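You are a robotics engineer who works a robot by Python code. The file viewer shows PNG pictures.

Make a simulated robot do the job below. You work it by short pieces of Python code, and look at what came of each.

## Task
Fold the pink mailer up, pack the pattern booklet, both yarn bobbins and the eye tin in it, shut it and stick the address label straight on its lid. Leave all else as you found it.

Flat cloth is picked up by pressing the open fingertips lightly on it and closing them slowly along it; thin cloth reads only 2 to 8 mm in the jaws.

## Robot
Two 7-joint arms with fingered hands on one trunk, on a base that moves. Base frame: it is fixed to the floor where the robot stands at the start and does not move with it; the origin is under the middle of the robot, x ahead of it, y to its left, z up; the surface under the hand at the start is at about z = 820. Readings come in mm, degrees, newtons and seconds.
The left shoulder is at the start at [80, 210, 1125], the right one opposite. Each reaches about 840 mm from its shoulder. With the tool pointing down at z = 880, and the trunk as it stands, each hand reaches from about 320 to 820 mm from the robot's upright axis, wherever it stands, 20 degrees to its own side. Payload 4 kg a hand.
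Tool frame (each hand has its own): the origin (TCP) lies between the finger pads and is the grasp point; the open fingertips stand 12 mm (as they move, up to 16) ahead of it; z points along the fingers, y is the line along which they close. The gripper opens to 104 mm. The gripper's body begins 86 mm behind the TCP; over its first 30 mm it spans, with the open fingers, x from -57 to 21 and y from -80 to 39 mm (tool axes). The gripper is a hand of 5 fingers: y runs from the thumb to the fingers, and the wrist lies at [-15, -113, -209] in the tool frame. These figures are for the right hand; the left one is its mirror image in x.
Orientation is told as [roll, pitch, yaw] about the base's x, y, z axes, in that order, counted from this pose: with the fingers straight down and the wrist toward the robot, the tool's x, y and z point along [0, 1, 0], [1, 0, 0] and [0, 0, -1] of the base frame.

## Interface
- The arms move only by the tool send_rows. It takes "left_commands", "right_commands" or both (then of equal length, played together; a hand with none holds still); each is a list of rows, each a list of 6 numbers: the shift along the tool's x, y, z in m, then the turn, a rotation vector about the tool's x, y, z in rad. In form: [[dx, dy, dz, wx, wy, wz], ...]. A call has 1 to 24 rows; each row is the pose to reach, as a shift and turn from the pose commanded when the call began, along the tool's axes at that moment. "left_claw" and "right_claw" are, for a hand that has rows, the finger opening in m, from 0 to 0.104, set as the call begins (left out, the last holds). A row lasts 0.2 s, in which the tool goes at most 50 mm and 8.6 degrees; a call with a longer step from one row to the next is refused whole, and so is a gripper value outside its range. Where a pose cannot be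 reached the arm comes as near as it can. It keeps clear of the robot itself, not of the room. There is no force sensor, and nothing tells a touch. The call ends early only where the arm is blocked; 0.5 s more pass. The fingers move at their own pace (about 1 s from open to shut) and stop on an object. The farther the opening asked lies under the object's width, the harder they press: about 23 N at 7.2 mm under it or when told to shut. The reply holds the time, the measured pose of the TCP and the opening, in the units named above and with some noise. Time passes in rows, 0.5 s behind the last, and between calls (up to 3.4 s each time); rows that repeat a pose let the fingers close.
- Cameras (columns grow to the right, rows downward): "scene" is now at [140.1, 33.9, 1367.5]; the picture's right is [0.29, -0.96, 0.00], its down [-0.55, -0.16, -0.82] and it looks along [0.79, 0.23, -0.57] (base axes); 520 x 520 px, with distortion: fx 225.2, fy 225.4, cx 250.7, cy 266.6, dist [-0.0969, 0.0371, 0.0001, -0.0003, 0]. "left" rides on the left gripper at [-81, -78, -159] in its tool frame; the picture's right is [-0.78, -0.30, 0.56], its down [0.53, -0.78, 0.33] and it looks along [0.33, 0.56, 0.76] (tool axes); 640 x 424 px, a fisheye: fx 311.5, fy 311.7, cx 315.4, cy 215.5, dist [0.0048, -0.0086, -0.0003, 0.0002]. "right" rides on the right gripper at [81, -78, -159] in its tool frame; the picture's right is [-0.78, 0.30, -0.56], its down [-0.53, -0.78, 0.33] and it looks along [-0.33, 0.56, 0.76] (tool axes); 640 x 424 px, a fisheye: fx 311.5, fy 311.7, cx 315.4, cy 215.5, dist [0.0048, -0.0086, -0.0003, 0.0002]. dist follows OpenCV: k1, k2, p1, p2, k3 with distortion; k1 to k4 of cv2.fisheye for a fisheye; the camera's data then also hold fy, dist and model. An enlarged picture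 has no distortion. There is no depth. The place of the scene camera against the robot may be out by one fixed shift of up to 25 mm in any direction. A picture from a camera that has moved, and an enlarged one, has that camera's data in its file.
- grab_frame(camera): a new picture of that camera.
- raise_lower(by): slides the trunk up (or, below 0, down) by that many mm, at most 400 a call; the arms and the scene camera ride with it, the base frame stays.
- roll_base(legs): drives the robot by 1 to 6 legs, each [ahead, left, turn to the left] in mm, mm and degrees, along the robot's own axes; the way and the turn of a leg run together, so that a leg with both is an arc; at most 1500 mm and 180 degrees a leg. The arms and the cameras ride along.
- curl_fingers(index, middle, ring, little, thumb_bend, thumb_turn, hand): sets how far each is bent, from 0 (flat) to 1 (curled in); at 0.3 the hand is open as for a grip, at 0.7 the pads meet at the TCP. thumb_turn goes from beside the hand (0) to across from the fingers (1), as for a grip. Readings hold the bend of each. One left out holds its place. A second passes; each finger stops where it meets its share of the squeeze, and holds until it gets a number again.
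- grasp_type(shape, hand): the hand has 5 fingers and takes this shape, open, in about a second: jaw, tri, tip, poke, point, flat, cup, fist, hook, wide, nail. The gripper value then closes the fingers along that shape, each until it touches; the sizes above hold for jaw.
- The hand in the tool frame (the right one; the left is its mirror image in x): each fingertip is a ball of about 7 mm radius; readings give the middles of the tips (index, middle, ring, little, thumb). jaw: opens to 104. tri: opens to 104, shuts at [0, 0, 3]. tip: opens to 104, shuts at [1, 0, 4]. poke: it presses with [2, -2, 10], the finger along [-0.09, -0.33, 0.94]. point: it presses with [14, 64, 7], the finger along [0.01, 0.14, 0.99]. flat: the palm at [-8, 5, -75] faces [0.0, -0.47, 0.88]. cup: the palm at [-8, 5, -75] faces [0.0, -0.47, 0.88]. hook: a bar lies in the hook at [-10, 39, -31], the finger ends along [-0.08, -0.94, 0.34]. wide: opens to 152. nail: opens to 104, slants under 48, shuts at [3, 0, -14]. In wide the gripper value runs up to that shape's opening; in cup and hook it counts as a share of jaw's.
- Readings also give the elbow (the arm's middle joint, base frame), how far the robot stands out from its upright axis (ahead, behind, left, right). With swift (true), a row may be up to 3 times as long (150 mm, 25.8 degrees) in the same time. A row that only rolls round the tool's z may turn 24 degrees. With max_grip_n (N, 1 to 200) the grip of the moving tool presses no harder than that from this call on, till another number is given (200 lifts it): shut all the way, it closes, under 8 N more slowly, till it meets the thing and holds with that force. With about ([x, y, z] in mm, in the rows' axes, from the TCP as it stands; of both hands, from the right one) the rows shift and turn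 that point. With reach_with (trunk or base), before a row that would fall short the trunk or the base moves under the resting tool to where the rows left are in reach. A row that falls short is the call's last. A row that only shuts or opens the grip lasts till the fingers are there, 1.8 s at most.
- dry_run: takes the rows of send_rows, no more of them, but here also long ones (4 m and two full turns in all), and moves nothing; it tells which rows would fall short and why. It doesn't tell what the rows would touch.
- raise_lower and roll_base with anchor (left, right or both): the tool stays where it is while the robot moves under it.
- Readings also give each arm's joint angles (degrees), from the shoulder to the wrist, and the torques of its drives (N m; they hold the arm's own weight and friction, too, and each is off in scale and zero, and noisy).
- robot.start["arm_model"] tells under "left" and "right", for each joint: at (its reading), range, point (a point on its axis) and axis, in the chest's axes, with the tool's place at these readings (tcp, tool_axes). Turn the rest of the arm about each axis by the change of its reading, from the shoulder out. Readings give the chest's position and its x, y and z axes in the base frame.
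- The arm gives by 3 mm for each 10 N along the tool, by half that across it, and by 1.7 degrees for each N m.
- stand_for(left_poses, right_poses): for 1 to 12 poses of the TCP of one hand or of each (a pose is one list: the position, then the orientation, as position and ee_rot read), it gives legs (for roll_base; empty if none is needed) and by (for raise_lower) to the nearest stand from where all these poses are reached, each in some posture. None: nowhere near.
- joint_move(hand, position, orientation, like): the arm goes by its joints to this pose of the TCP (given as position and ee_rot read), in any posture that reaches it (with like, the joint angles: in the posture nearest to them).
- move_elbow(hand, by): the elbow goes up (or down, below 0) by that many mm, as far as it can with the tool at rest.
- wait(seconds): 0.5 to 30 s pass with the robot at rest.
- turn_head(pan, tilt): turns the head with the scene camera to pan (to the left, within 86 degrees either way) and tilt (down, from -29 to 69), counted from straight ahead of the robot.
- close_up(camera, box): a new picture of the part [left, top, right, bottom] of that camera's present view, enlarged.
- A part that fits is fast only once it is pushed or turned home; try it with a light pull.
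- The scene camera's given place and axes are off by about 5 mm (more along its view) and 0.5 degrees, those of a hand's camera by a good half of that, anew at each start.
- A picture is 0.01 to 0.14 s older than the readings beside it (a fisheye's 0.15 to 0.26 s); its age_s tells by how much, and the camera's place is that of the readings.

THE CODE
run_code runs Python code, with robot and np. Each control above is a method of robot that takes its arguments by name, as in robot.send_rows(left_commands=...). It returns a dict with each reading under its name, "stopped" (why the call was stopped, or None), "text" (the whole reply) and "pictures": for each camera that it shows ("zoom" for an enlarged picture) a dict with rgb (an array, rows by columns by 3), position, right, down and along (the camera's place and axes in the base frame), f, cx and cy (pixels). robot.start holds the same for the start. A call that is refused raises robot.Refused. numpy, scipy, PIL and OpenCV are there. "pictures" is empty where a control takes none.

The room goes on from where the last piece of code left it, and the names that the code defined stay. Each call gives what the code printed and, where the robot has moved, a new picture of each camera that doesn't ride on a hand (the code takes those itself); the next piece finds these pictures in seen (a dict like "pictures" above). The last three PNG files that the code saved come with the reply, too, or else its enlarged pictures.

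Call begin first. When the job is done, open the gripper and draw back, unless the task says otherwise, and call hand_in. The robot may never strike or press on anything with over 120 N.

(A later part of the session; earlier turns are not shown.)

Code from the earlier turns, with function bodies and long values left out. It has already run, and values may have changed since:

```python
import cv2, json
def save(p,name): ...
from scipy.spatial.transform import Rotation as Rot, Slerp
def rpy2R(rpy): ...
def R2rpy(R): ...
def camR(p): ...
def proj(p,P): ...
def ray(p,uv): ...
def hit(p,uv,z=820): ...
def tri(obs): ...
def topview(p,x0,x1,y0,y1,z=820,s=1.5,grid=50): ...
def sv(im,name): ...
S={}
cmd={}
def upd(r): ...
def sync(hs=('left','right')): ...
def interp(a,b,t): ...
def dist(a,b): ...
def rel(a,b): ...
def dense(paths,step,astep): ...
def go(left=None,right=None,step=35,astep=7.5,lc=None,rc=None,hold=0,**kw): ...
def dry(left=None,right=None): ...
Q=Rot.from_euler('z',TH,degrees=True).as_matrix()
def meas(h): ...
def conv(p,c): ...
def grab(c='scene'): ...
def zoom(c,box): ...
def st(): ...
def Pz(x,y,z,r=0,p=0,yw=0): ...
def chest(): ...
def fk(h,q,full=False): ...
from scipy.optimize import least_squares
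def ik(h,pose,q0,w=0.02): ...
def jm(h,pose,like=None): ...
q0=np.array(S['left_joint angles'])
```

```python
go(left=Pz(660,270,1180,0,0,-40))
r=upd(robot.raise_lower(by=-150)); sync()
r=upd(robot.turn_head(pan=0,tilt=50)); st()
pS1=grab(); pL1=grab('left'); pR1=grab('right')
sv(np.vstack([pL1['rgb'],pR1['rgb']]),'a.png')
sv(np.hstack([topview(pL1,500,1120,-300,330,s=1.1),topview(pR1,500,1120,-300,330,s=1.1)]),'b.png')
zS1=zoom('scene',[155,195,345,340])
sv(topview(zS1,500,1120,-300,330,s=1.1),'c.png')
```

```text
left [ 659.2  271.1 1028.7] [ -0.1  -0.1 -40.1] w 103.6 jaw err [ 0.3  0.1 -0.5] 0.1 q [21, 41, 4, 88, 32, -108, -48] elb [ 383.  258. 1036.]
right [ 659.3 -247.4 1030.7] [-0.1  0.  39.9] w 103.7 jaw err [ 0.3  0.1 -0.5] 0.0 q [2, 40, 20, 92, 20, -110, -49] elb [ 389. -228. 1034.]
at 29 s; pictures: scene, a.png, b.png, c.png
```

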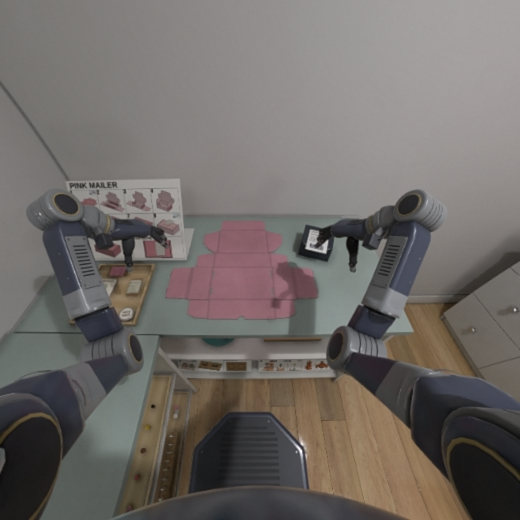

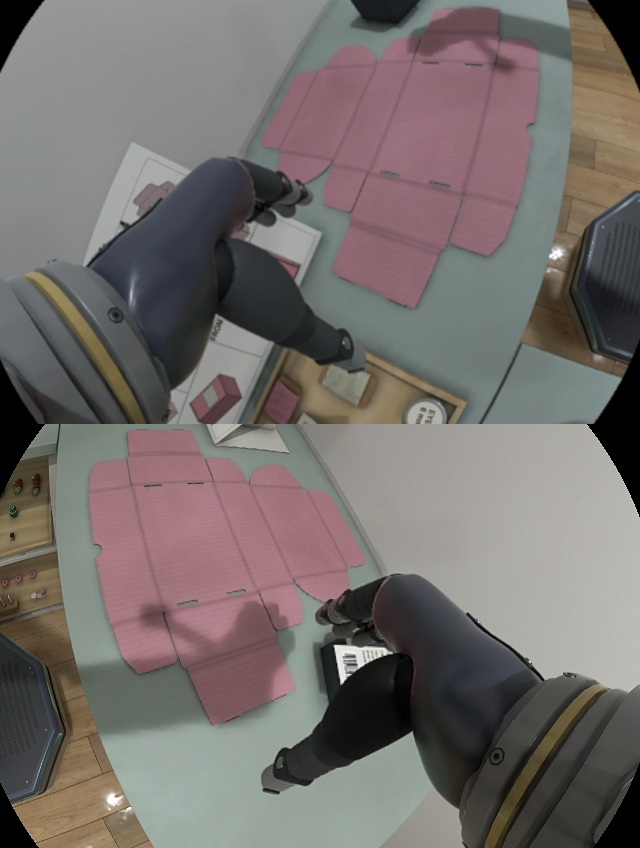

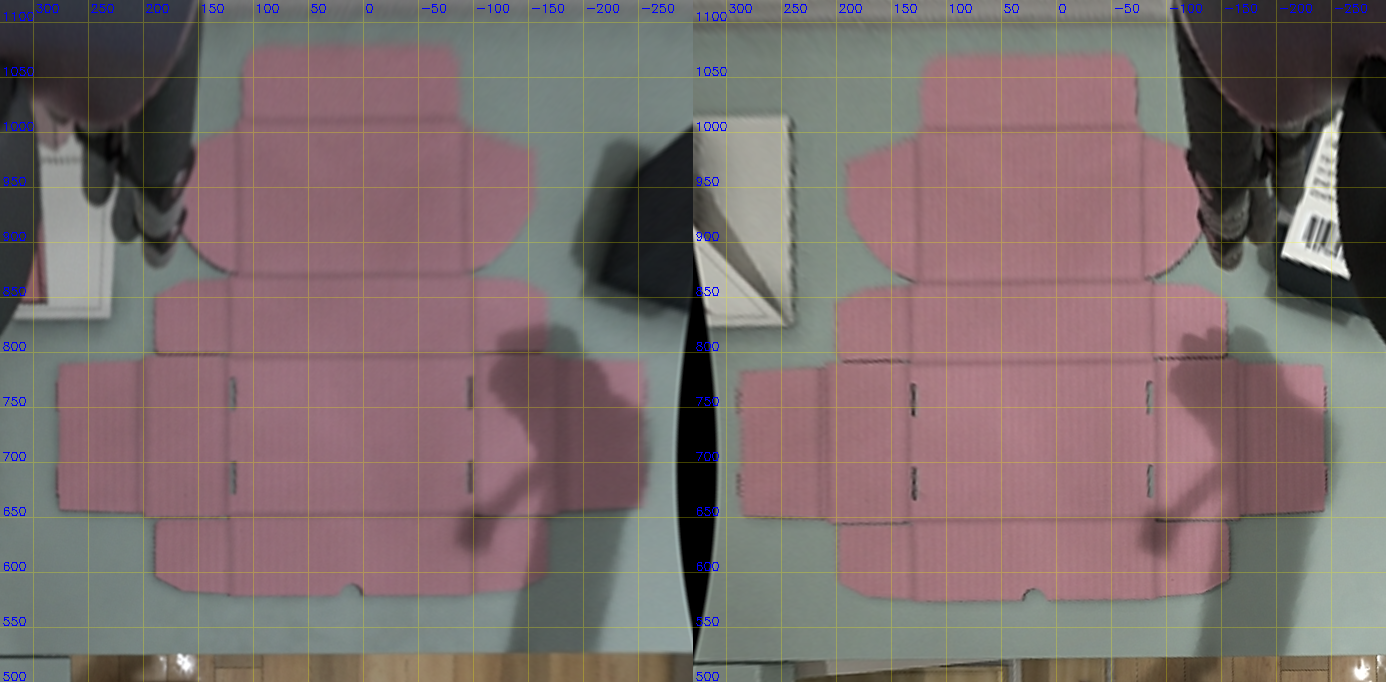

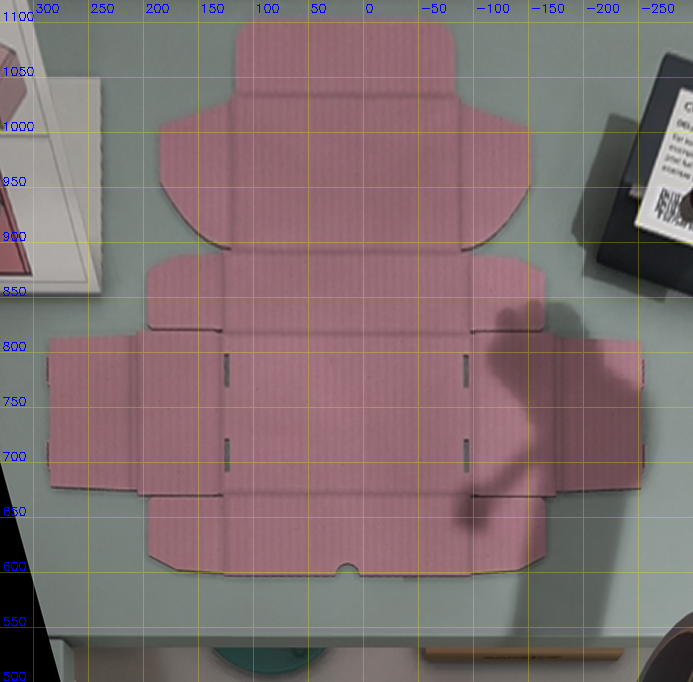

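```python
def shape(h,s):
    r=upd(robot.grasp_type(shape=s,hand=h)); return r
def tips(h):
    m=meas(h); return np.array(S[h+'_fingertips'])@m[1].T+m[0]
r=shape('right','poke'); print(S['right_fingertips'],S['right_bend'])
go(right=Pz(600,-260,900,0,0,40)); st()
for z in (860,850,845,842,839,836,833,830,827):
    go(right=Pz(600,-260,z,0,0,40),step=15)
    m=meas('right'); print(z,np.round(m[0],1),np.round(R2rpy(m[1]),1),np.round(tips('right')[0],1),S['right_joint torques'],S['right_bend'][0])
    if z==860: e0=m[0][2]-z
    if m[0][2]-z-e0>2: break
go(right=Pz(600,-260,880,0,0,40))
```

```text
[[2.9, 5.9, 5.4], [-8.7, -3.5, -46.1], [-25.8, -7.6, -50.6], [-37.6, -8.6, -55.4], [11.7, 1.1, -37.5]] [0.67, 0.91, 0.93, 0.92, 1.0, 0.92]
left [ 659.4  270.7 1028.5] [ -0.1  -0.1 -40.1] w 103.6 jaw err [ 0.5 -0.4 -0.7] 0.1 q [21, 41, 4, 88, 32, -108, -48] elb [ 383.  258. 1036.]
right [ 598.1 -256.7  898.9] [-0.1  0.  39.9] w 0.0 poke err [-1.9  3.3 -1.1] 0.1 q [2, 16, 23, 96, 27, -93, -59] elb [ 272. -221.  981.]
860 [ 597.7 -259.7  858.3] [ 0.   0.  39.9] [ 596.5 -258.6  855. ] [-0.19, 8.99, 0.25, 3.92, 1.03, 0.28, -0.23] 0.71
850 [ 599.  -259.2  849.8] [ 0.   0.  39.9] [ 597.8 -258.1  846.5] [-0.66, 9.13, -0.4, 3.73, 1.03, 0.24, -0.18] 0.71
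845 [ 600.4 -259.8  846. ] [-0.1  0.  39.9] [ 599.2 -258.7  842.7] [-0.69, 10.35, -0.06, 4.07, 1.0, 0.26, -0.21] 0.71
at 35 s; pictures: scene
```

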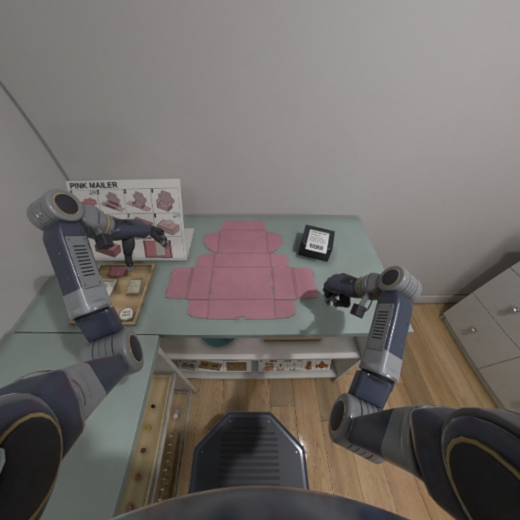

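```python
go(right=Pz(600,-260,848,0,0,40),step=15,hold=2)
for z in (844,841,838,836,834,832,830,828,826):
    go(right=Pz(600,-260,z,0,0,40),step=15,hold=1)
    m=meas('right'); print(z,np.round(m[0],1),np.round(R2rpy(m[1]),1),np.round(tips('right')[0],1),S['right_joint torques'],S['right_bend'][0])
    if m[0][2]-z>3: break
go(right=Pz(600,-260,880,0,0,40))
```

```text
844 [ 598.8 -261.2  841.7] [-0.1  0.  39.9] [ 597.6 -260.1  838.4] [-0.77, 9.35, 0.08, 4.32, 1.03, 0.18, -0.26] 0.71
841 [ 599.7 -260.7  839.8] [ 0.   0.  39.9] [ 598.5 -259.6  836.5] [-0.72, 9.29, -0.04, 3.92, 1.05, 0.29, -0.22] 0.71
838 [ 600.4 -260.1  836.6] [ 0.   0.  39.9] [ 599.3 -259.   833.3] [-0.45, 10.29, -0.12, 4.41, 0.95, 0.23, -0.26] 0.71
836 [ 600.3 -260.   836.2] [-0.1  0.  39.9] [ 599.1 -258.9  832.9] [-0.76, 9.31, -0.05, 3.69, 1.03, 0.25, -0.26] 0.71
834 [ 599.2 -260.3  833.8] [-0.1  0.  39.9] [ 598.  -259.2  830.5] [-0.59, 9.26, -0.08, 4.17, 1.03, 0.22, -0.17] 0.71
832 [ 599.  -260.2  830.4] [-0.1  0.  39.9] [ 597.8 -259.1  827.1] [-0.55, 9.22, 0.31, 4.02, 1.01, 0.26, -0.24] 0.71
830 [ 598.4 -259.5  830.2] [ 0.   0.  39.9] [ 595.  -257.8  827.8] [-0.5, 9.57, 0.26, 3.96, 0.9, 0.3, -0.21] 0.71
828 [ 598.7 -259.5  830.1] [-0.1 -0.2 39.9] [ 596.5 -257.9  827.4] [0.32, 8.05, 0.1, 3.42, 0.14, 0.13, -0.23] 0.71
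826 [ 598.8 -259.5  830.1] [-0.1 -0.2 39.9] [ 596.6 -257.9  827.4] [-0.12, 7.7, 0.48, 2.56, -0.04, 0.15, -0.32] 0.71
at 42 s; pictures: scene
```

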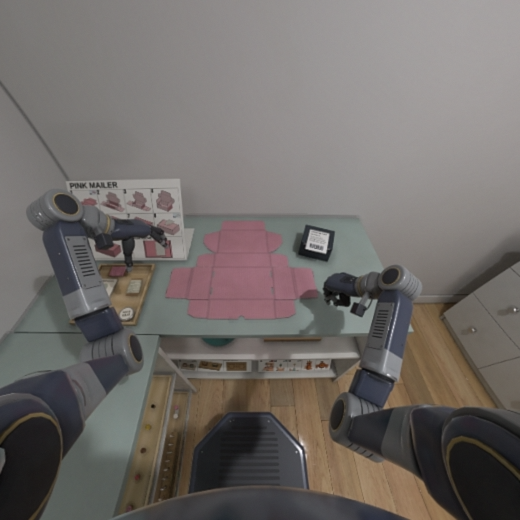

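```python
views=[]
def snap(c):
    upd(robot.wait(seconds=0.5))
    p=grab(c); 
    if c!='scene': p['tool']=meas(c)
    return p
shape('left','poke')
for (x,y,z,r_,p_,yw) in [(660,250,1000,0,0,40),(700,150,930,0,0,40),(640,140,960,0,0,0),(760,130,960,0,10,70),(620,200,900,0,-20,40),(680,120,1000,15,10,20)]:
    go(right=Pz(x,-y,z,r_,p_,yw)); views.append(snap('right'))
go(right=Pz(660,-270,1000,0,0,40))
for (x,y,z,r_,p_,yw) in [(660,250,1000,0,0,40),(700,150,930,0,0,40),(640,140,960,0,0,0),(740,130,960,0,10,70),(620,200,920,0,-20,40),(680,140,1000,15,10,20)]:
    go(left=Pz(x,y+20,z,-r_,p_,-yw)); views.append(snap('left'))
go(left=Pz(640,290,1000,0,0,-40)); st()
T=[topview(p,540,1100,-280,310,z=822,s=0.7) for p in views]
sv(np.vstack([np.hstack(T[i:i+4]) for i in (0,4,8)]),'a.png')
sv(np.vstack([np.hstack([views[1]['rgb'],views[4]['rgb']]),np.hstack([views[7]['rgb'],views[10]['rgb']])]),'b.png')
```

```text
left [638.4 290.5 996.4] [  0.    0.3 -39.8] w 0.0 poke err [-1.6  0.5 -3.6] 0.4 q [25, 36, 4, 90, 33, -106, -53] elb [ 356.  259. 1020.]
right [ 661.  -268.3  998.1] [ 0.2 -0.3 40.2] w 0.0 poke err [ 1.   1.7 -1.9] 0.4 q [5, 37, 20, 89, 22, -106, -54] elb [ 375. -232. 1024.]
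at 74 s; pictures: scene, a.png, b.png
```

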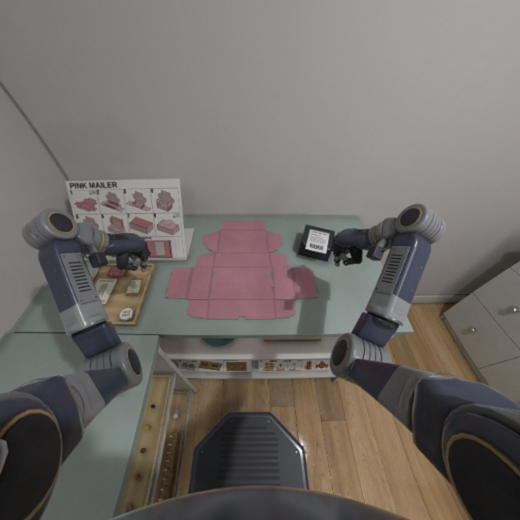

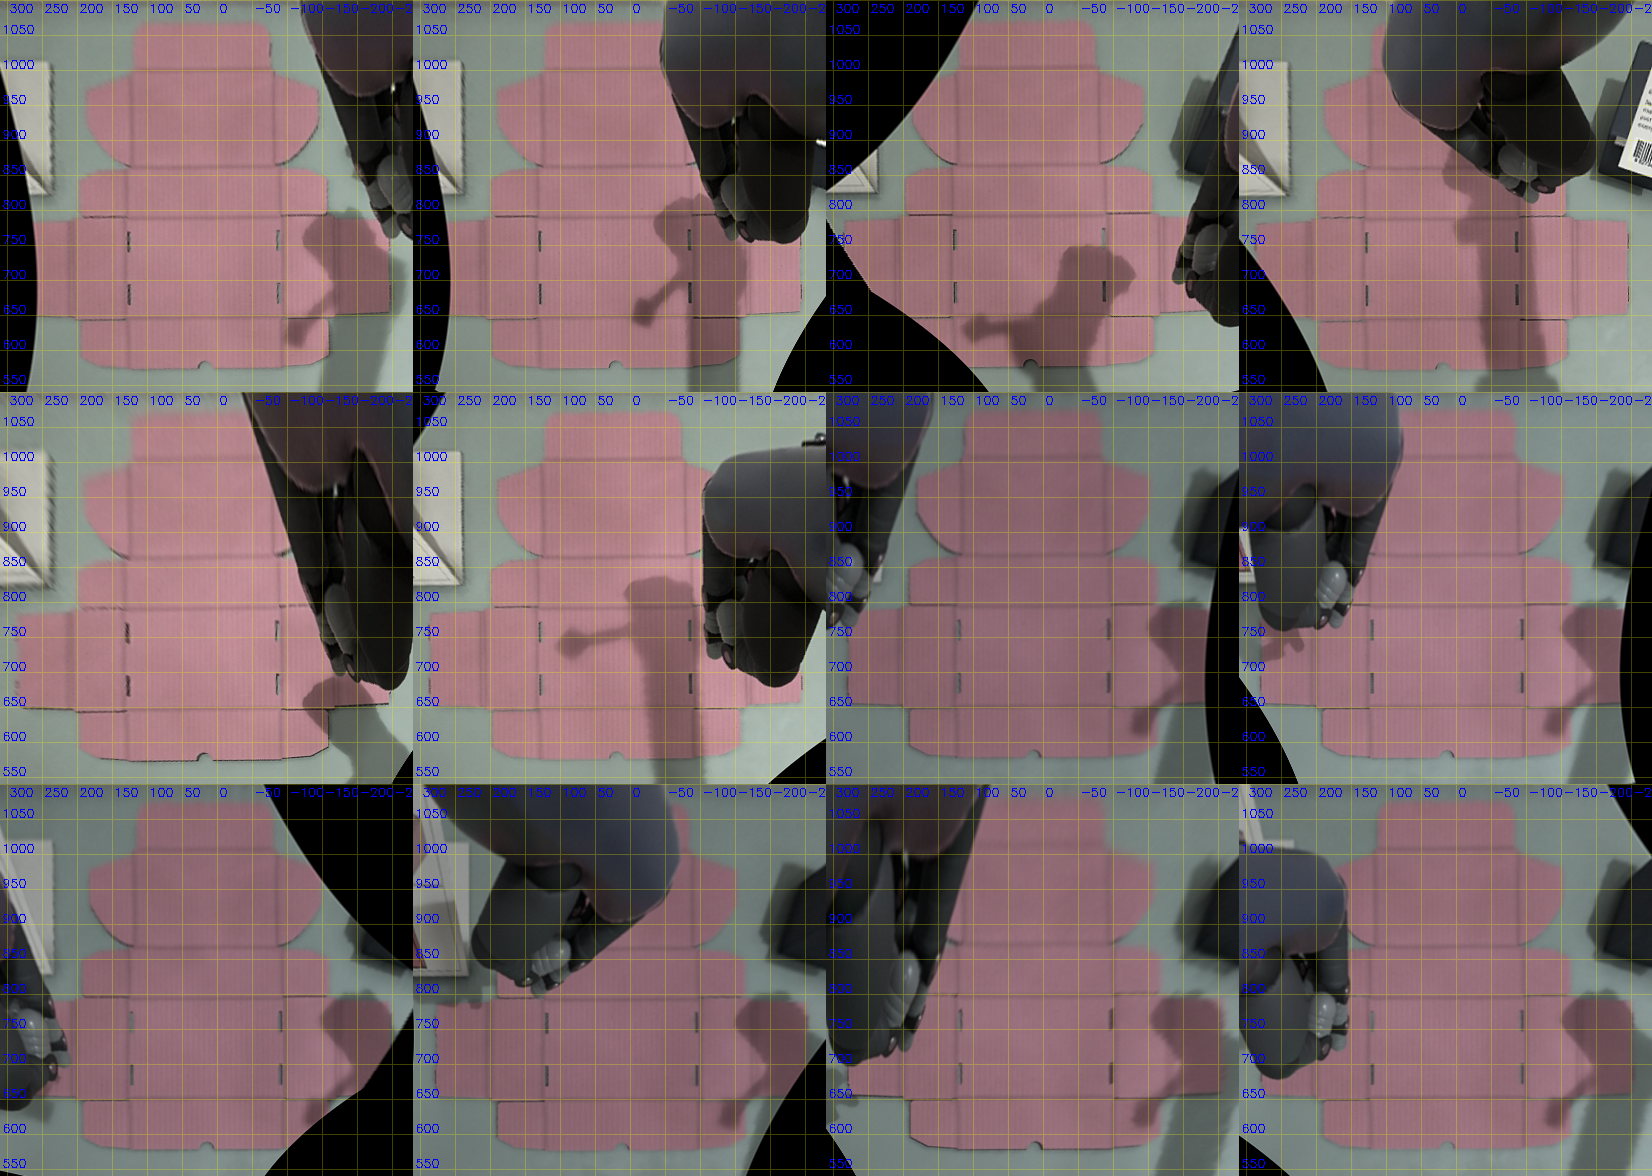

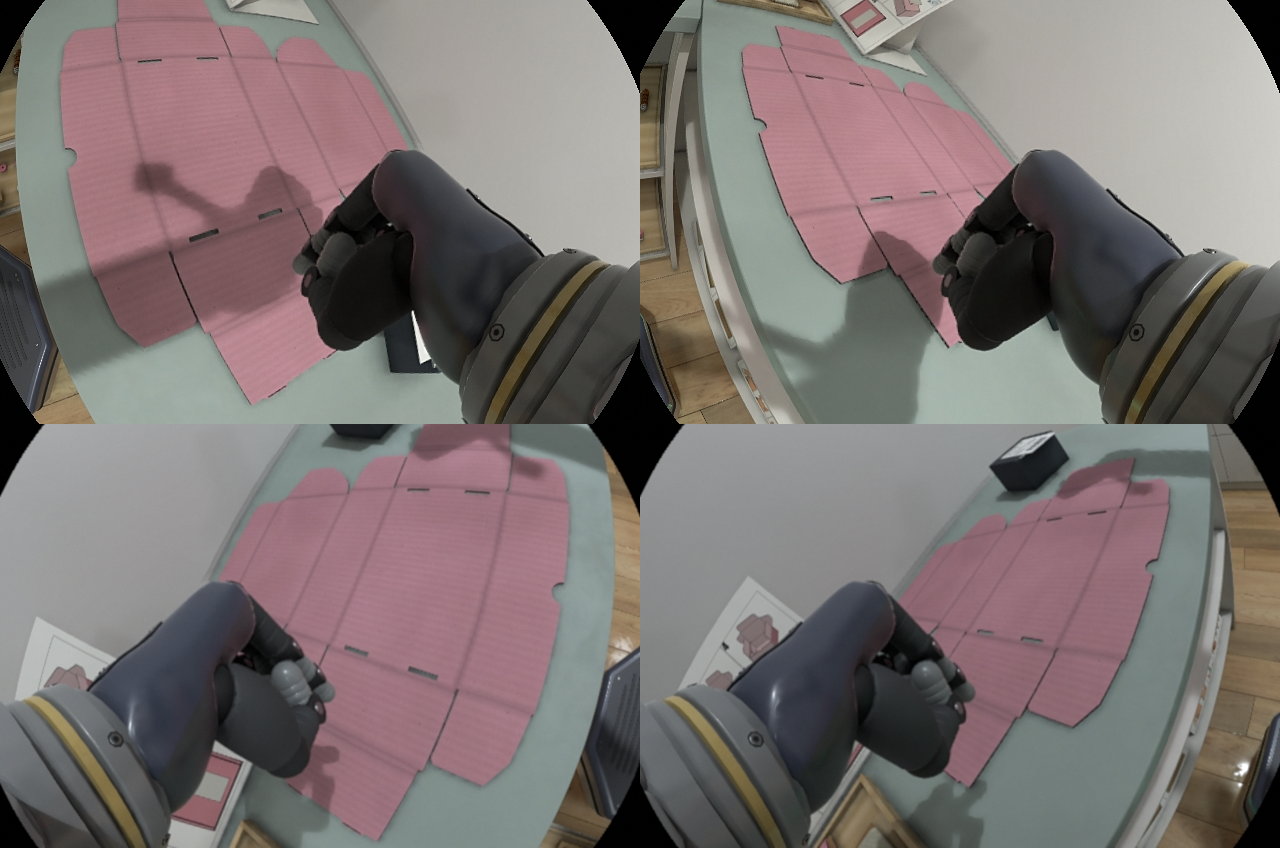

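```python
ZT=822.0
def pinkmap(im):
    im=im.astype(np.float32); return (im[...,0]-im[...,1])/(im.sum(-1)+30)*3
feat=[(760,129),(683,129),(760,-87),(683,-87),(580,20),(592,194),(592,-155),(793,197),(793,-157),(865,135),(865,-100),(1000,124),(1000,-82),(1066,118),(1066,-74),(652,282),(652,-247),(788,282),(788,-247),(648,197),(648,-157)]
def patch(p,c,hw,off=(0,0),s=2):
    return topview(p,c[0]+off[0]-hw,c[0]+off[0]+hw,c[1]+off[1]-hw,c[1]+off[1]+hw,z=ZT,s=s,grid=0)
ref=pL1
sviews=[zoom('scene',[155,195,345,340])]
upd(robot.turn_head(pan=20,tilt=40)); sviews.append(zoom('scene',[235,225,425,400]))
upd(robot.turn_head(pan=-20,tilt=58)); sviews.append(zoom('scene',[85,160,285,330]))
upd(robot.turn_head(pan=0,tilt=50))
allv=views+[pR1,pL1]+sviews
refv=sviews[0]; roff=(22,-3)
obs=[]
for fi,c in enumerate(feat):
    t=pinkmap(patch(refv,c,20,roff)); t=cv2.GaussianBlur(t,(0,0),2)
    for vi,p in enumerate(allv):
        off=roff if p['cam']=='scene' else (0,0)
        im=patch(p,c,38,off); 
        if (im.sum(-1)<60).mean()>0.03: continue
        m=cv2.matchTemplate(cv2.GaussianBlur(pinkmap(im),(0,0),2),t,cv2.TM_CCOEFF_NORMED)
        _,mx,_,loc=cv2.minMaxLoc(m)
        if mx<(0.8 if fi<4 else 0.93) or min(loc)==0 or max(loc)==m.shape[0]-1: continue
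        X=np.array([c[0]+off[0]+18-loc[1]/2,c[1]+off[1]+18-loc[0]/2,ZT])
        obs.append((fi,vi,proj(p,X)))
print(len(obs))
def corr(p,par):
    q=dict(p); C=camR(p)  # rows right, down, along
    C2=Rot.from_rotvec(par[:3]*np.pi/180).as_matrix()@C
    q['right'],q['down'],q['along']=C2
    q['position']=np.array(p['position'])+C.T@par[3:6]+(par[6:9] if len(par)>6 else 0)
    return q
def unpack(x): return {'left':x[0:6],'right':x[6:12],'scene':x[12:21]},x[21:].reshape(-1,2)
def res(x):
    par,F=unpack(x); cv_=[corr(p,par[p['cam']]) for p in allv]; out=[]
    for fi,vi,uv in obs: out.append((proj(cv_[vi],np.r_[F[fi],ZT])-uv)*(311/cv_[vi]['f'] if allv[vi]['cam']!='scene' else 500/cv_[vi]['f']))
    pri=np.r_[x[0:3]/0.5,x[3:6]/4,x[6:9]/0.5,x[9:12]/4,x[12:15]/0.6,x[15:18]/6,x[18:21]/20]*0.5
    return np.r_[np.concatenate(out),pri,(F-np.array(feat)).ravel()*0.001]
s=least_squares(res,np.r_[np.zeros(21),np.array(feat,float).ravel()],loss='soft_l1',f_scale=0.7)
CAL,F=unpack(s.x); print({k:np.round(v,2) for k,v in CAL.items()}); e=res(s.x)[:2*len(obs)].reshape(-1,2)
print(np.median(np.abs(e)),[ (vi,round(float(np.sqrt(np.median([ (e[i]**2).sum() for i,o in enumerate(obs) if o[1]==vi] or [0]))),1)) for vi in range(len(allv))])
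print(np.round(F-np.array(feat),1).tolist())
_conv=conv
def conv(p,c): return corr(_conv(p,c),CAL[c])
sv(topview(corr(sviews[0],CAL['scene']),540,1100,-290,310,z=ZT,s=2,grid=20),'a.png')
sv(np.hstack([topview(corr(p,CAL[p['cam']]),540,1100,-290,310,z=ZT,s=1.2) for p in (pL1,pR1)]),'b.png')
```

```text
280
{'left': array([ 0.42, -0.09, -0.04, -0.27,  0.46, -4.01]), 'right': array([ 0.04,  0.01, -0.2 ,  3.19,  4.06, -1.17]), 'scene': array([  0.21,  -0.27,   0.46,  -0.51,  -2.54,   0.67, -16.2 ,   5.55,
        -7.65])}
0.22170141400120347 [(0, 0.7), (1, 0.8), (2, 0.6), (3, 0.9), (4, 0.4), (5, 0.3), (6, 0.6), (7, 0.3), (8, 0.6), (9, 0.5), (10, 0.4), (11, 0.7), (12, 0.2), (13, 0.4), (14, 0.1), (15, 0.2), (16, 0.2)]
[[-2.0, -3.1], [-1.1, -3.3], [0.4, -0.2], [1.5, -0.5], [1.4, -2.2], [0.1, -4.6], [2.5, -0.2], [-3.7, -4.1], [-0.0, 0.5], [-4.2, -3.5], [-1.3, 0.7], [-6.5, -2.2], [-4.0, 0.3], [-7.4, -2.1], [-5.2, 0.2], [-1.3, -6.0], [2.8, 0.4], [-4.2, -5.9], [1.0, 1.0], [-0.8, -4.5], [2.2, 0.0]]
at 78 s; pictures: scene, a.png, b.png
```

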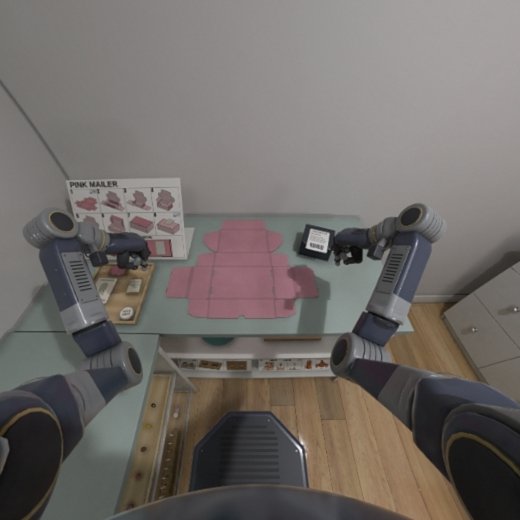

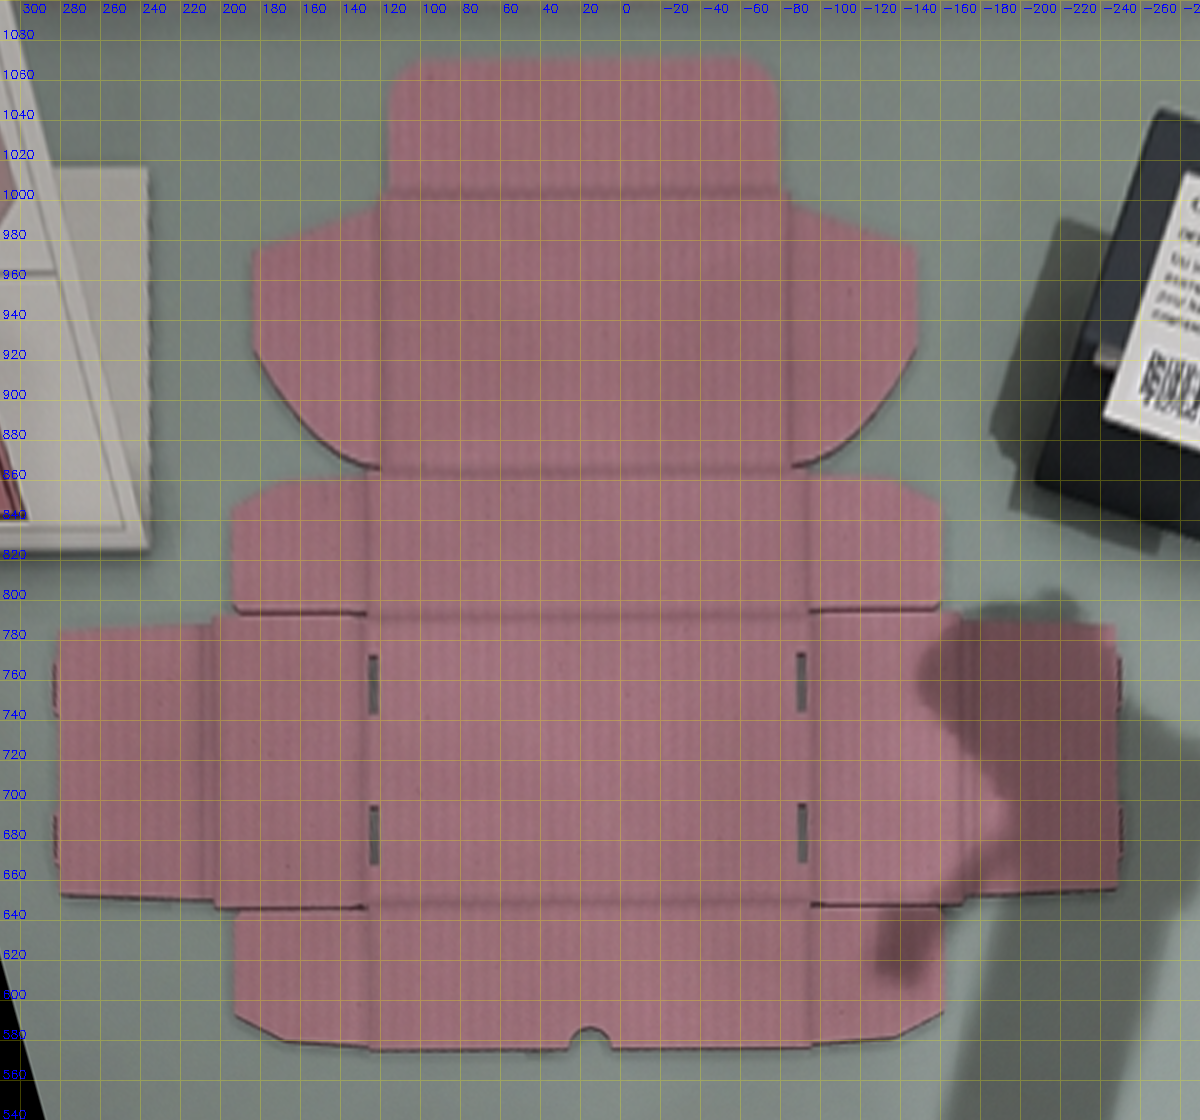

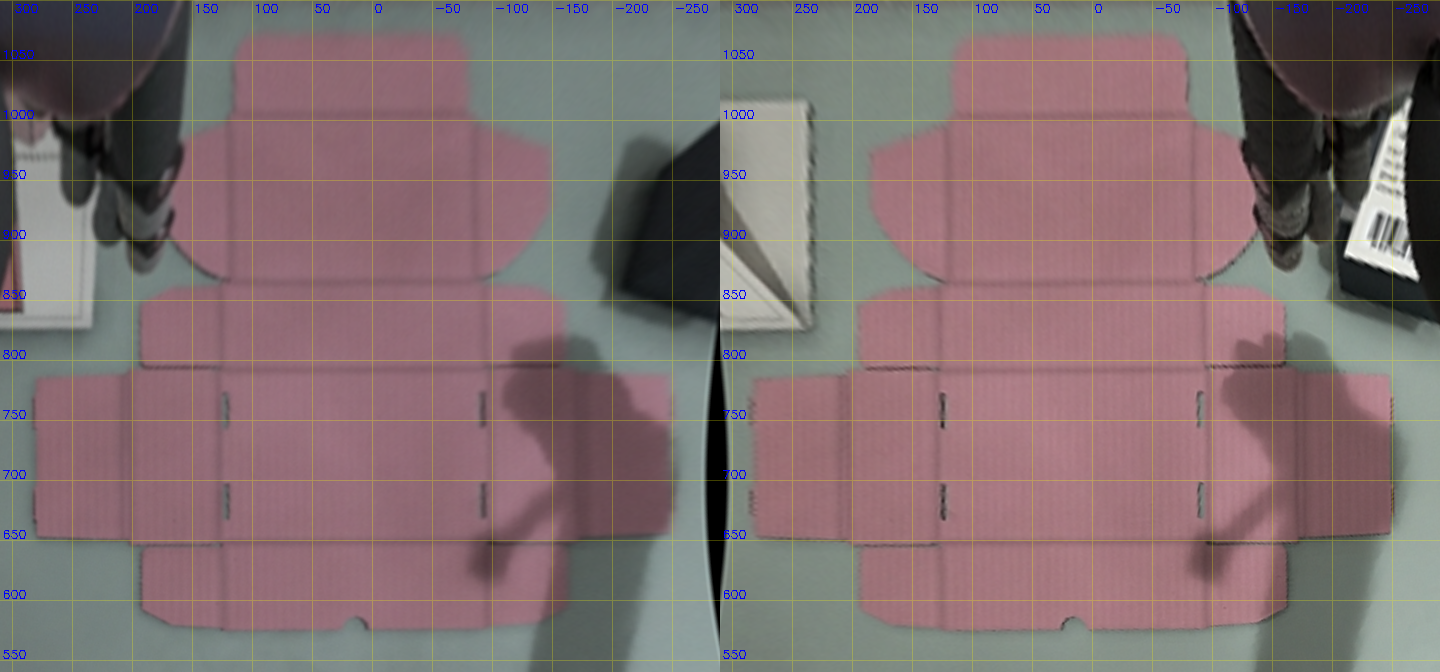

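```python
def zc(c,P,hw=40,p=None):
    # zoom centred on a 3d point
    p=p or grab(c); uv=proj(p,P); H,W=p['rgb'].shape[:2]
    hh=hw*H/W
    u=np.clip(uv[0],hw,W-hw); v=np.clip(uv[1],hh,H-hh)
    return zoom(c,[u-hw,v-hh,u+hw,v+hh])
r=shape('right','nail'); print(S['right_fingertips'],S['right_bend'],S['right_grip_width'])
for w in (70,48,30,10,0):
    go(rc=w,hold=3); print(w,S['right_fingertips'],S['right_bend'],S['right_grip_width'])
go(rc=40,hold=3)
p=grab('right'); z=zc('right',tips('right')[[0,4]].mean(0),100); 
z2=zc('scene',tips('right')[[0,4]].mean(0),45)
sv(np.vstack([p['rgb'],z['rgb']]),'a.png'); sv(z2['rgb'],'b.png')
z3=zc('left',tips('right')[[0,4]].mean(0),60); sv(z3['rgb'],'c.png')
```

```text
[[-0.1, 57.1, 2.4], [-9.4, -3.7, -46.7], [-24.6, -6.9, -55.7], [-36.6, -8.5, -62.1], [0.0, -57.1, 1.7]] [0.31, 0.93, 0.95, 0.96, 0.34, 0.98] 96.3
70 [[0.3, 42.6, 3.2], [-9.4, -3.7, -46.7], [-25.0, -7.0, -55.2], [-36.7, -8.4, -60.8], [-1.6, -42.3, 2.9]] [0.44, 0.93, 0.95, 0.96, 0.44, 1.0] 70.7
48 [[1.0, 31.5, -13.2], [-9.4, -3.7, -46.7], [-25.0, -7.0, -55.2], [-36.6, -8.0, -62.3], [0.9, -31.5, -14.7]] [0.6, 0.93, 0.95, 0.96, 0.38, 1.0] 48.5
30 [[2.4, 21.9, -14.2], [-9.4, -3.7, -46.7], [-25.0, -7.0, -55.2], [-36.6, -8.0, -62.3], [1.9, -22.9, -15.0]] [0.7, 0.93, 0.95, 0.96, 0.5, 1.0] 30.2
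10 [[5.0, 12.0, -13.2], [-9.4, -3.7, -46.7], [-25.0, -7.0, -55.2], [-35.8, -7.4, -62.0], [3.1, -12.7, -14.7]] [0.74, 0.93, 0.95, 0.96, 0.5, 1.0] 10.1
0 [[5.0, 2.9, -14.3], [-9.0, -3.9, -52.3], [-24.9, -6.8, -61.1], [-35.8, -6.9, -66.6], [1.0, -6.0, -15.6]] [0.77, 0.96, 0.99, 1.0, 0.52, 1.0] 0.0
at 90 s; pictures: scene, a.png, b.png, c.png
```

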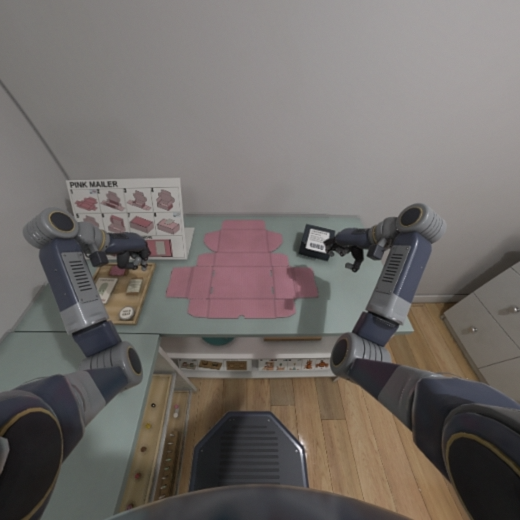

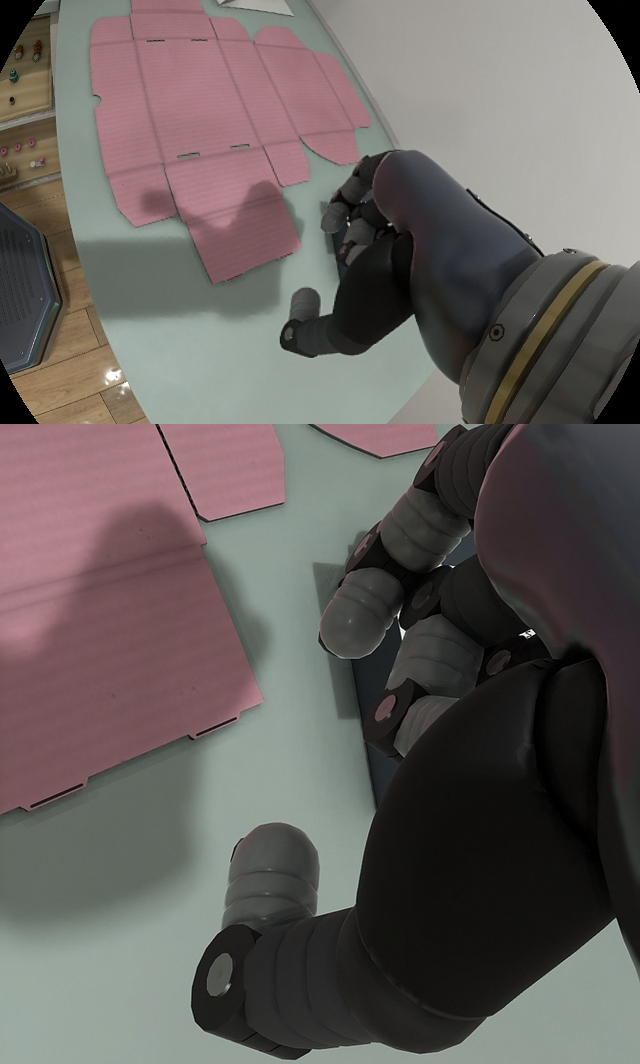

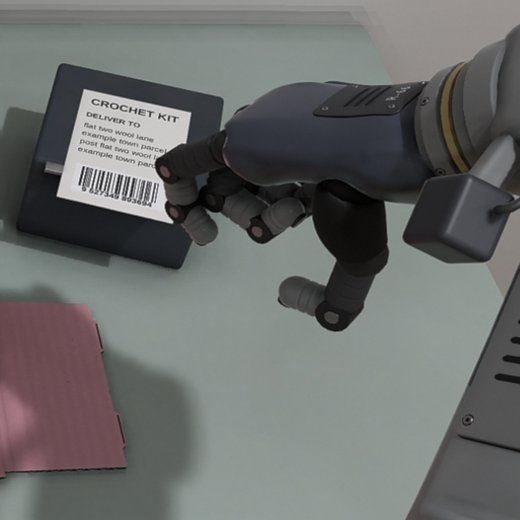

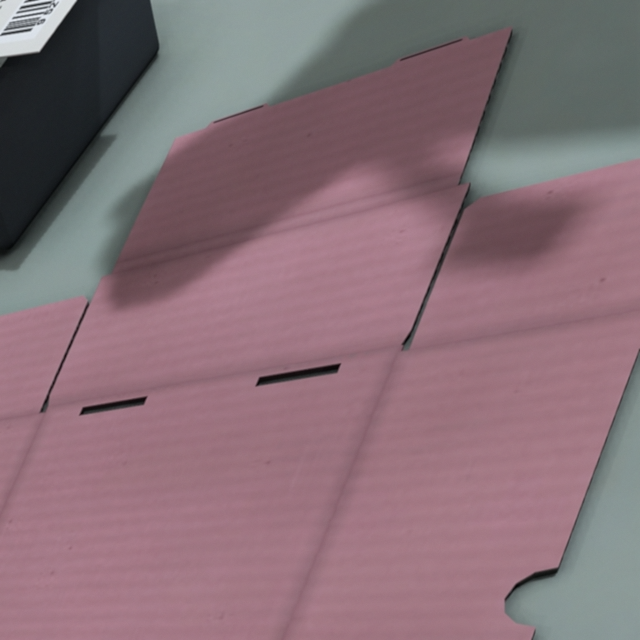

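```python
def planeview(p,O,ex,ey,xr,yr,s=3,grid=20):
    xs=xr[0]+np.arange(int((xr[1]-xr[0])*s))/s; ys=yr[0]+np.arange(int((yr[1]-yr[0])*s))/s
    X,Y=np.meshgrid(xs,ys)
    uv=proj(p,np.array(O)+X[...,None]*np.array(ex)+Y[...,None]*np.array(ey)).astype(np.float32)
    im=cv2.remap(np.ascontiguousarray(p['rgb']),uv[...,0],uv[...,1],cv2.INTER_CUBIC); H,W=im.shape[:2]
    if grid:
        ov=im.copy()
        for x in range(int(np.ceil(xr[0]/grid))*grid,int(xr[1])+1,grid):
            c=int(round((x-xr[0])*s)); cv2.line(ov,(c,0),(c,H),(255,255,0),1)
            for i_ in (im,ov): cv2.putText(i_,str(x),(c+2,12),0,0.4,(0,0,255),1)
        for y in range(int(np.ceil(yr[0]/grid))*grid,int(yr[1])+1,grid):
            c=int(round((y-yr[0])*s)); cv2.line(ov,(0,c),(W,c),(255,255,0),1)
            for i_ in (im,ov): cv2.putText(i_,str(y),(2,c-2),0,0.4,(0,0,255),1)
        im=cv2.addWeighted(im,0.75,ov,0.25,0)
    return im
def gam(im,g=0.6): return (255*(im/255.)**g).astype(np.uint8)
print(dry(right=Pz(680,-100,1000,0,0,0),left=Pz(760,170,960,-60,0,-20)))
go(right=Pz(680,-100,1000,0,0,0),left=Pz(760,170,960,-60,0,-20),hold=2); st()
def handpic():
    m=meas('right'); z=zc('left',m[0]+m[1]@np.array([0,-5,-50]),125)
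    return gam(planeview(z,m[0],m[1][:,1],m[1][:,2],(-110,110),(-140,30),s=3))
ims=[handpic()]
go(rc=15,hold=4); ims.append(handpic())
shape('right','poke'); ims.append(handpic())
shape('right','point'); ims.append(handpic()); print(S['right_fingertips'])
shape('right','jaw'); ims.append(handpic())
go(rc=5,hold=5); ims.append(handpic())
sv(np.vstack([np.hstack(ims[i:i+2]) for i in (0,2,4)]),'a.png'); sv(grab('left')['rgb'],'b.png')
```

```text
every row is in reach
left fingertips at the last pose, as now bent (base frame): [[728.0, 270.0, 959.0], [734.0, 319.0, 974.0], [734.0, 335.0, 965.0], [735.0, 346.0, 958.0], [732.0, 306.0, 984.0]]
right fingertips at the last pose, as now bent (base frame): [[713.0, 0.0, 1015.0], [684.0, -15.0, 1048.0], [683.0, -31.0, 1056.0], [683.0, -42.0, 1062.0], [658.0, -8.0, 1016.0]]
left [760.2 168.8 958.5] [-59.8   0.2 -19.9] w 0.0 poke err [ 0.2 -1.2 -1.5] 0.3 q [17, 58, 19, 22, 50, -88, -31] elb [ 442.  256. 1097.]
right [ 679.5 -101.4 1000.6] [0.4 0.1 0.3] w 41.1 nail err [-0.5 -1.4  0.6] 0.5 q [-26, 33, 12, 95, -14, -91, 8] elb [ 342. -159. 1012.]
[[12.9, 60.4, 2.2], [-10.0, -6.7, -54.5], [-24.0, -10.0, -58.8], [-36.5, -11.5, -60.0], [19.0, 33.7, -25.7]]
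at 102 s; pictures: scene, a.png, b.png
```

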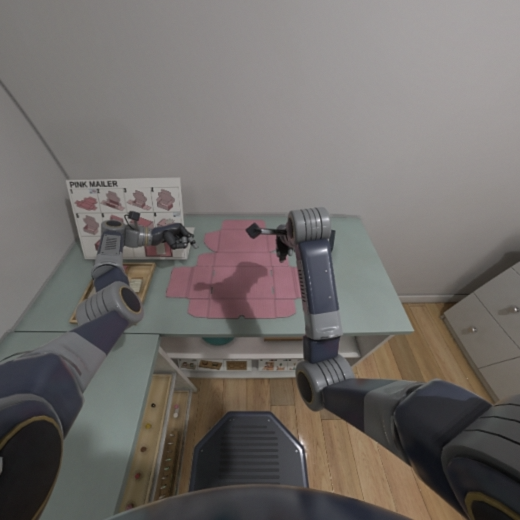

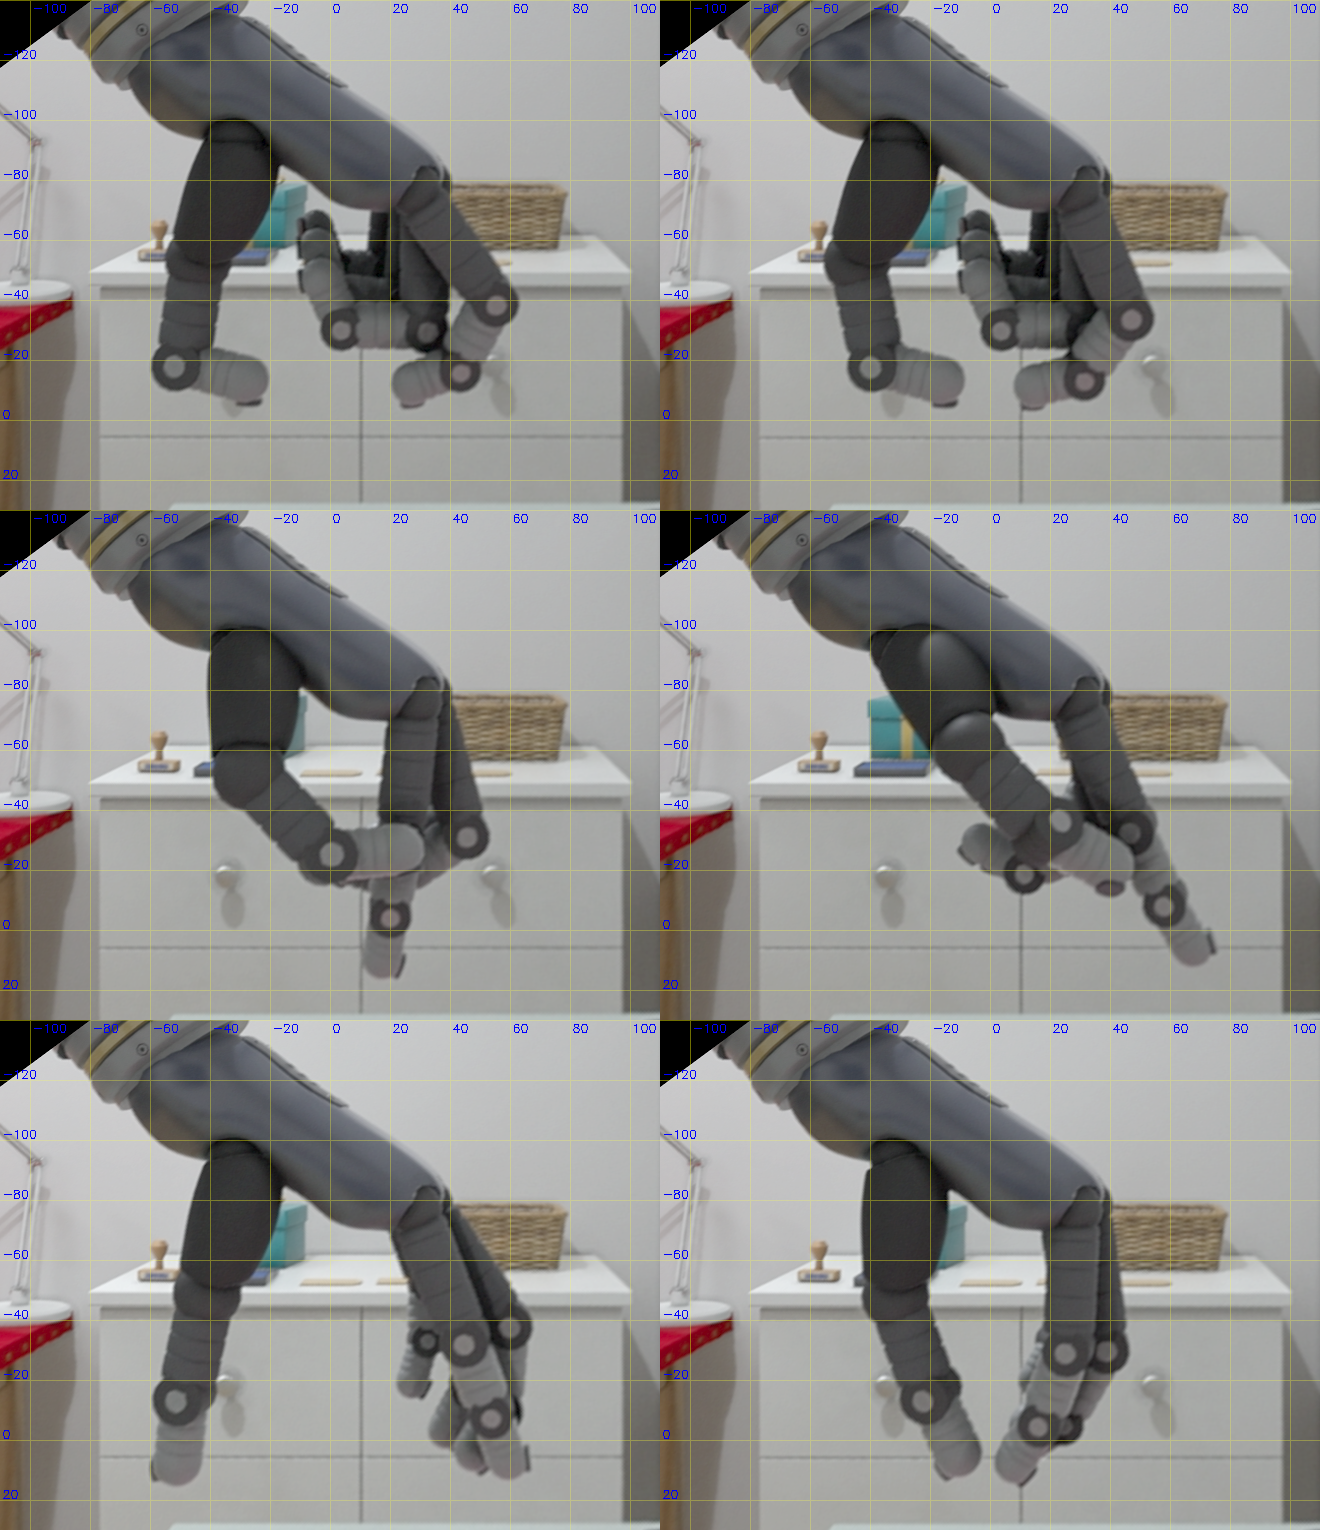

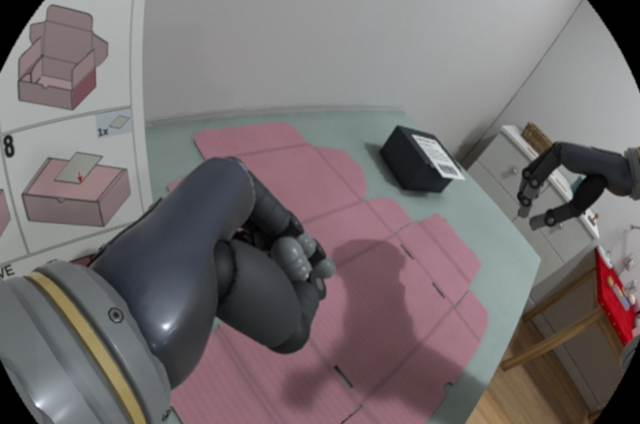

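```python
def tipl(h,i): return np.array(S[h+'_fingertips'][i],float)
def at(P,R,loc): return (np.array(P,float)-R@np.array(loc,float),R)
def settle(h,n=2):
    go(**{h:cmd[h]},hold=n)
shape('left','tip'); shape('right','nail'); go(lc=60,rc=46,hold=3)
print(S['left_fingertips'],S['right_fingertips'])
TN=tipl('right',4)
Rr=rpy2R([0,-5,0])
print(dry(left=[Pz(765,87,900,0,0,-80),Pz(765,87,829,0,0,-80)],right=[at((556,-15,880),Rr,TN),at((556,-15,828),Rr,TN)]))
go(left=[Pz(765,150,930,0,0,-80),Pz(765,87,850,0,0,-80)],right=[at((556,-40,930),Rr,TN),at((556,-15,850),Rr,TN)],hold=2); st()
print(np.round(tips('left'),1),np.round(tips('right'),1))
sv(np.vstack([grab('left')['rgb'],grab('right')['rgb']]),'a.png')
```

```text
[[0.0, 36.9, 3.8], [8.6, -4.3, -47.0], [25.0, -6.4, -55.0], [37.0, -8.7, -61.8], [-0.2, -36.7, 2.7]] [[0.9, 30.2, -13.7], [-9.0, -3.1, -46.5], [-24.6, -7.3, -55.4], [-37.0, -8.0, -61.9], [1.7, -31.4, -13.8]]
every row is in reach
left fingertips at the last pose, as now bent (base frame): [[756.0, 157.0, 823.0], [752.0, 199.0, 874.0], [767.0, 207.0, 882.0], [778.0, 212.0, 889.0], [733.0, 228.0, 824.0]]
right fingertips at the last pose, as now bent (base frame): [[612.0, 70.0, 834.0], [578.0, 55.0, 864.0], [576.0, 39.0, 872.0], [576.0, 27.0, 879.0], [552.0, 62.0, 829.0]]
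left [763.4  87.3 847.9] [ -0.2   0.4 -79.9] w 59.2 tip err [-1.6  0.3 -2.1] 0.5 q [0, 60, 2, 18, 36, -74, -90] elb [ 456.  195. 1103.]
right [585.4 -17.3 841.4] [ 0.3 -4.8  0.1] w 44.3 nail err [-3.1 -0.6  2.4] 0.4 q [-41, 7, 2, 92, -27, -66, 42] elb [ 223. -215.  974.]
[[769.8  51.  843.8]
 [771.3  92.8 894.9]
 [787.1  97.6 902.9]
 [798.6 102.  909.6]
 [756.7 123.4 845.5]] [[614.3 -16.5 857.6]
 [578.4 -26.6 887.4]
 [573.5 -42.2 895.9]
 [572.3 -54.7 902.2]
 [552.9 -15.8 852.5]]
at 110 s; pictures: scene, a.png
```

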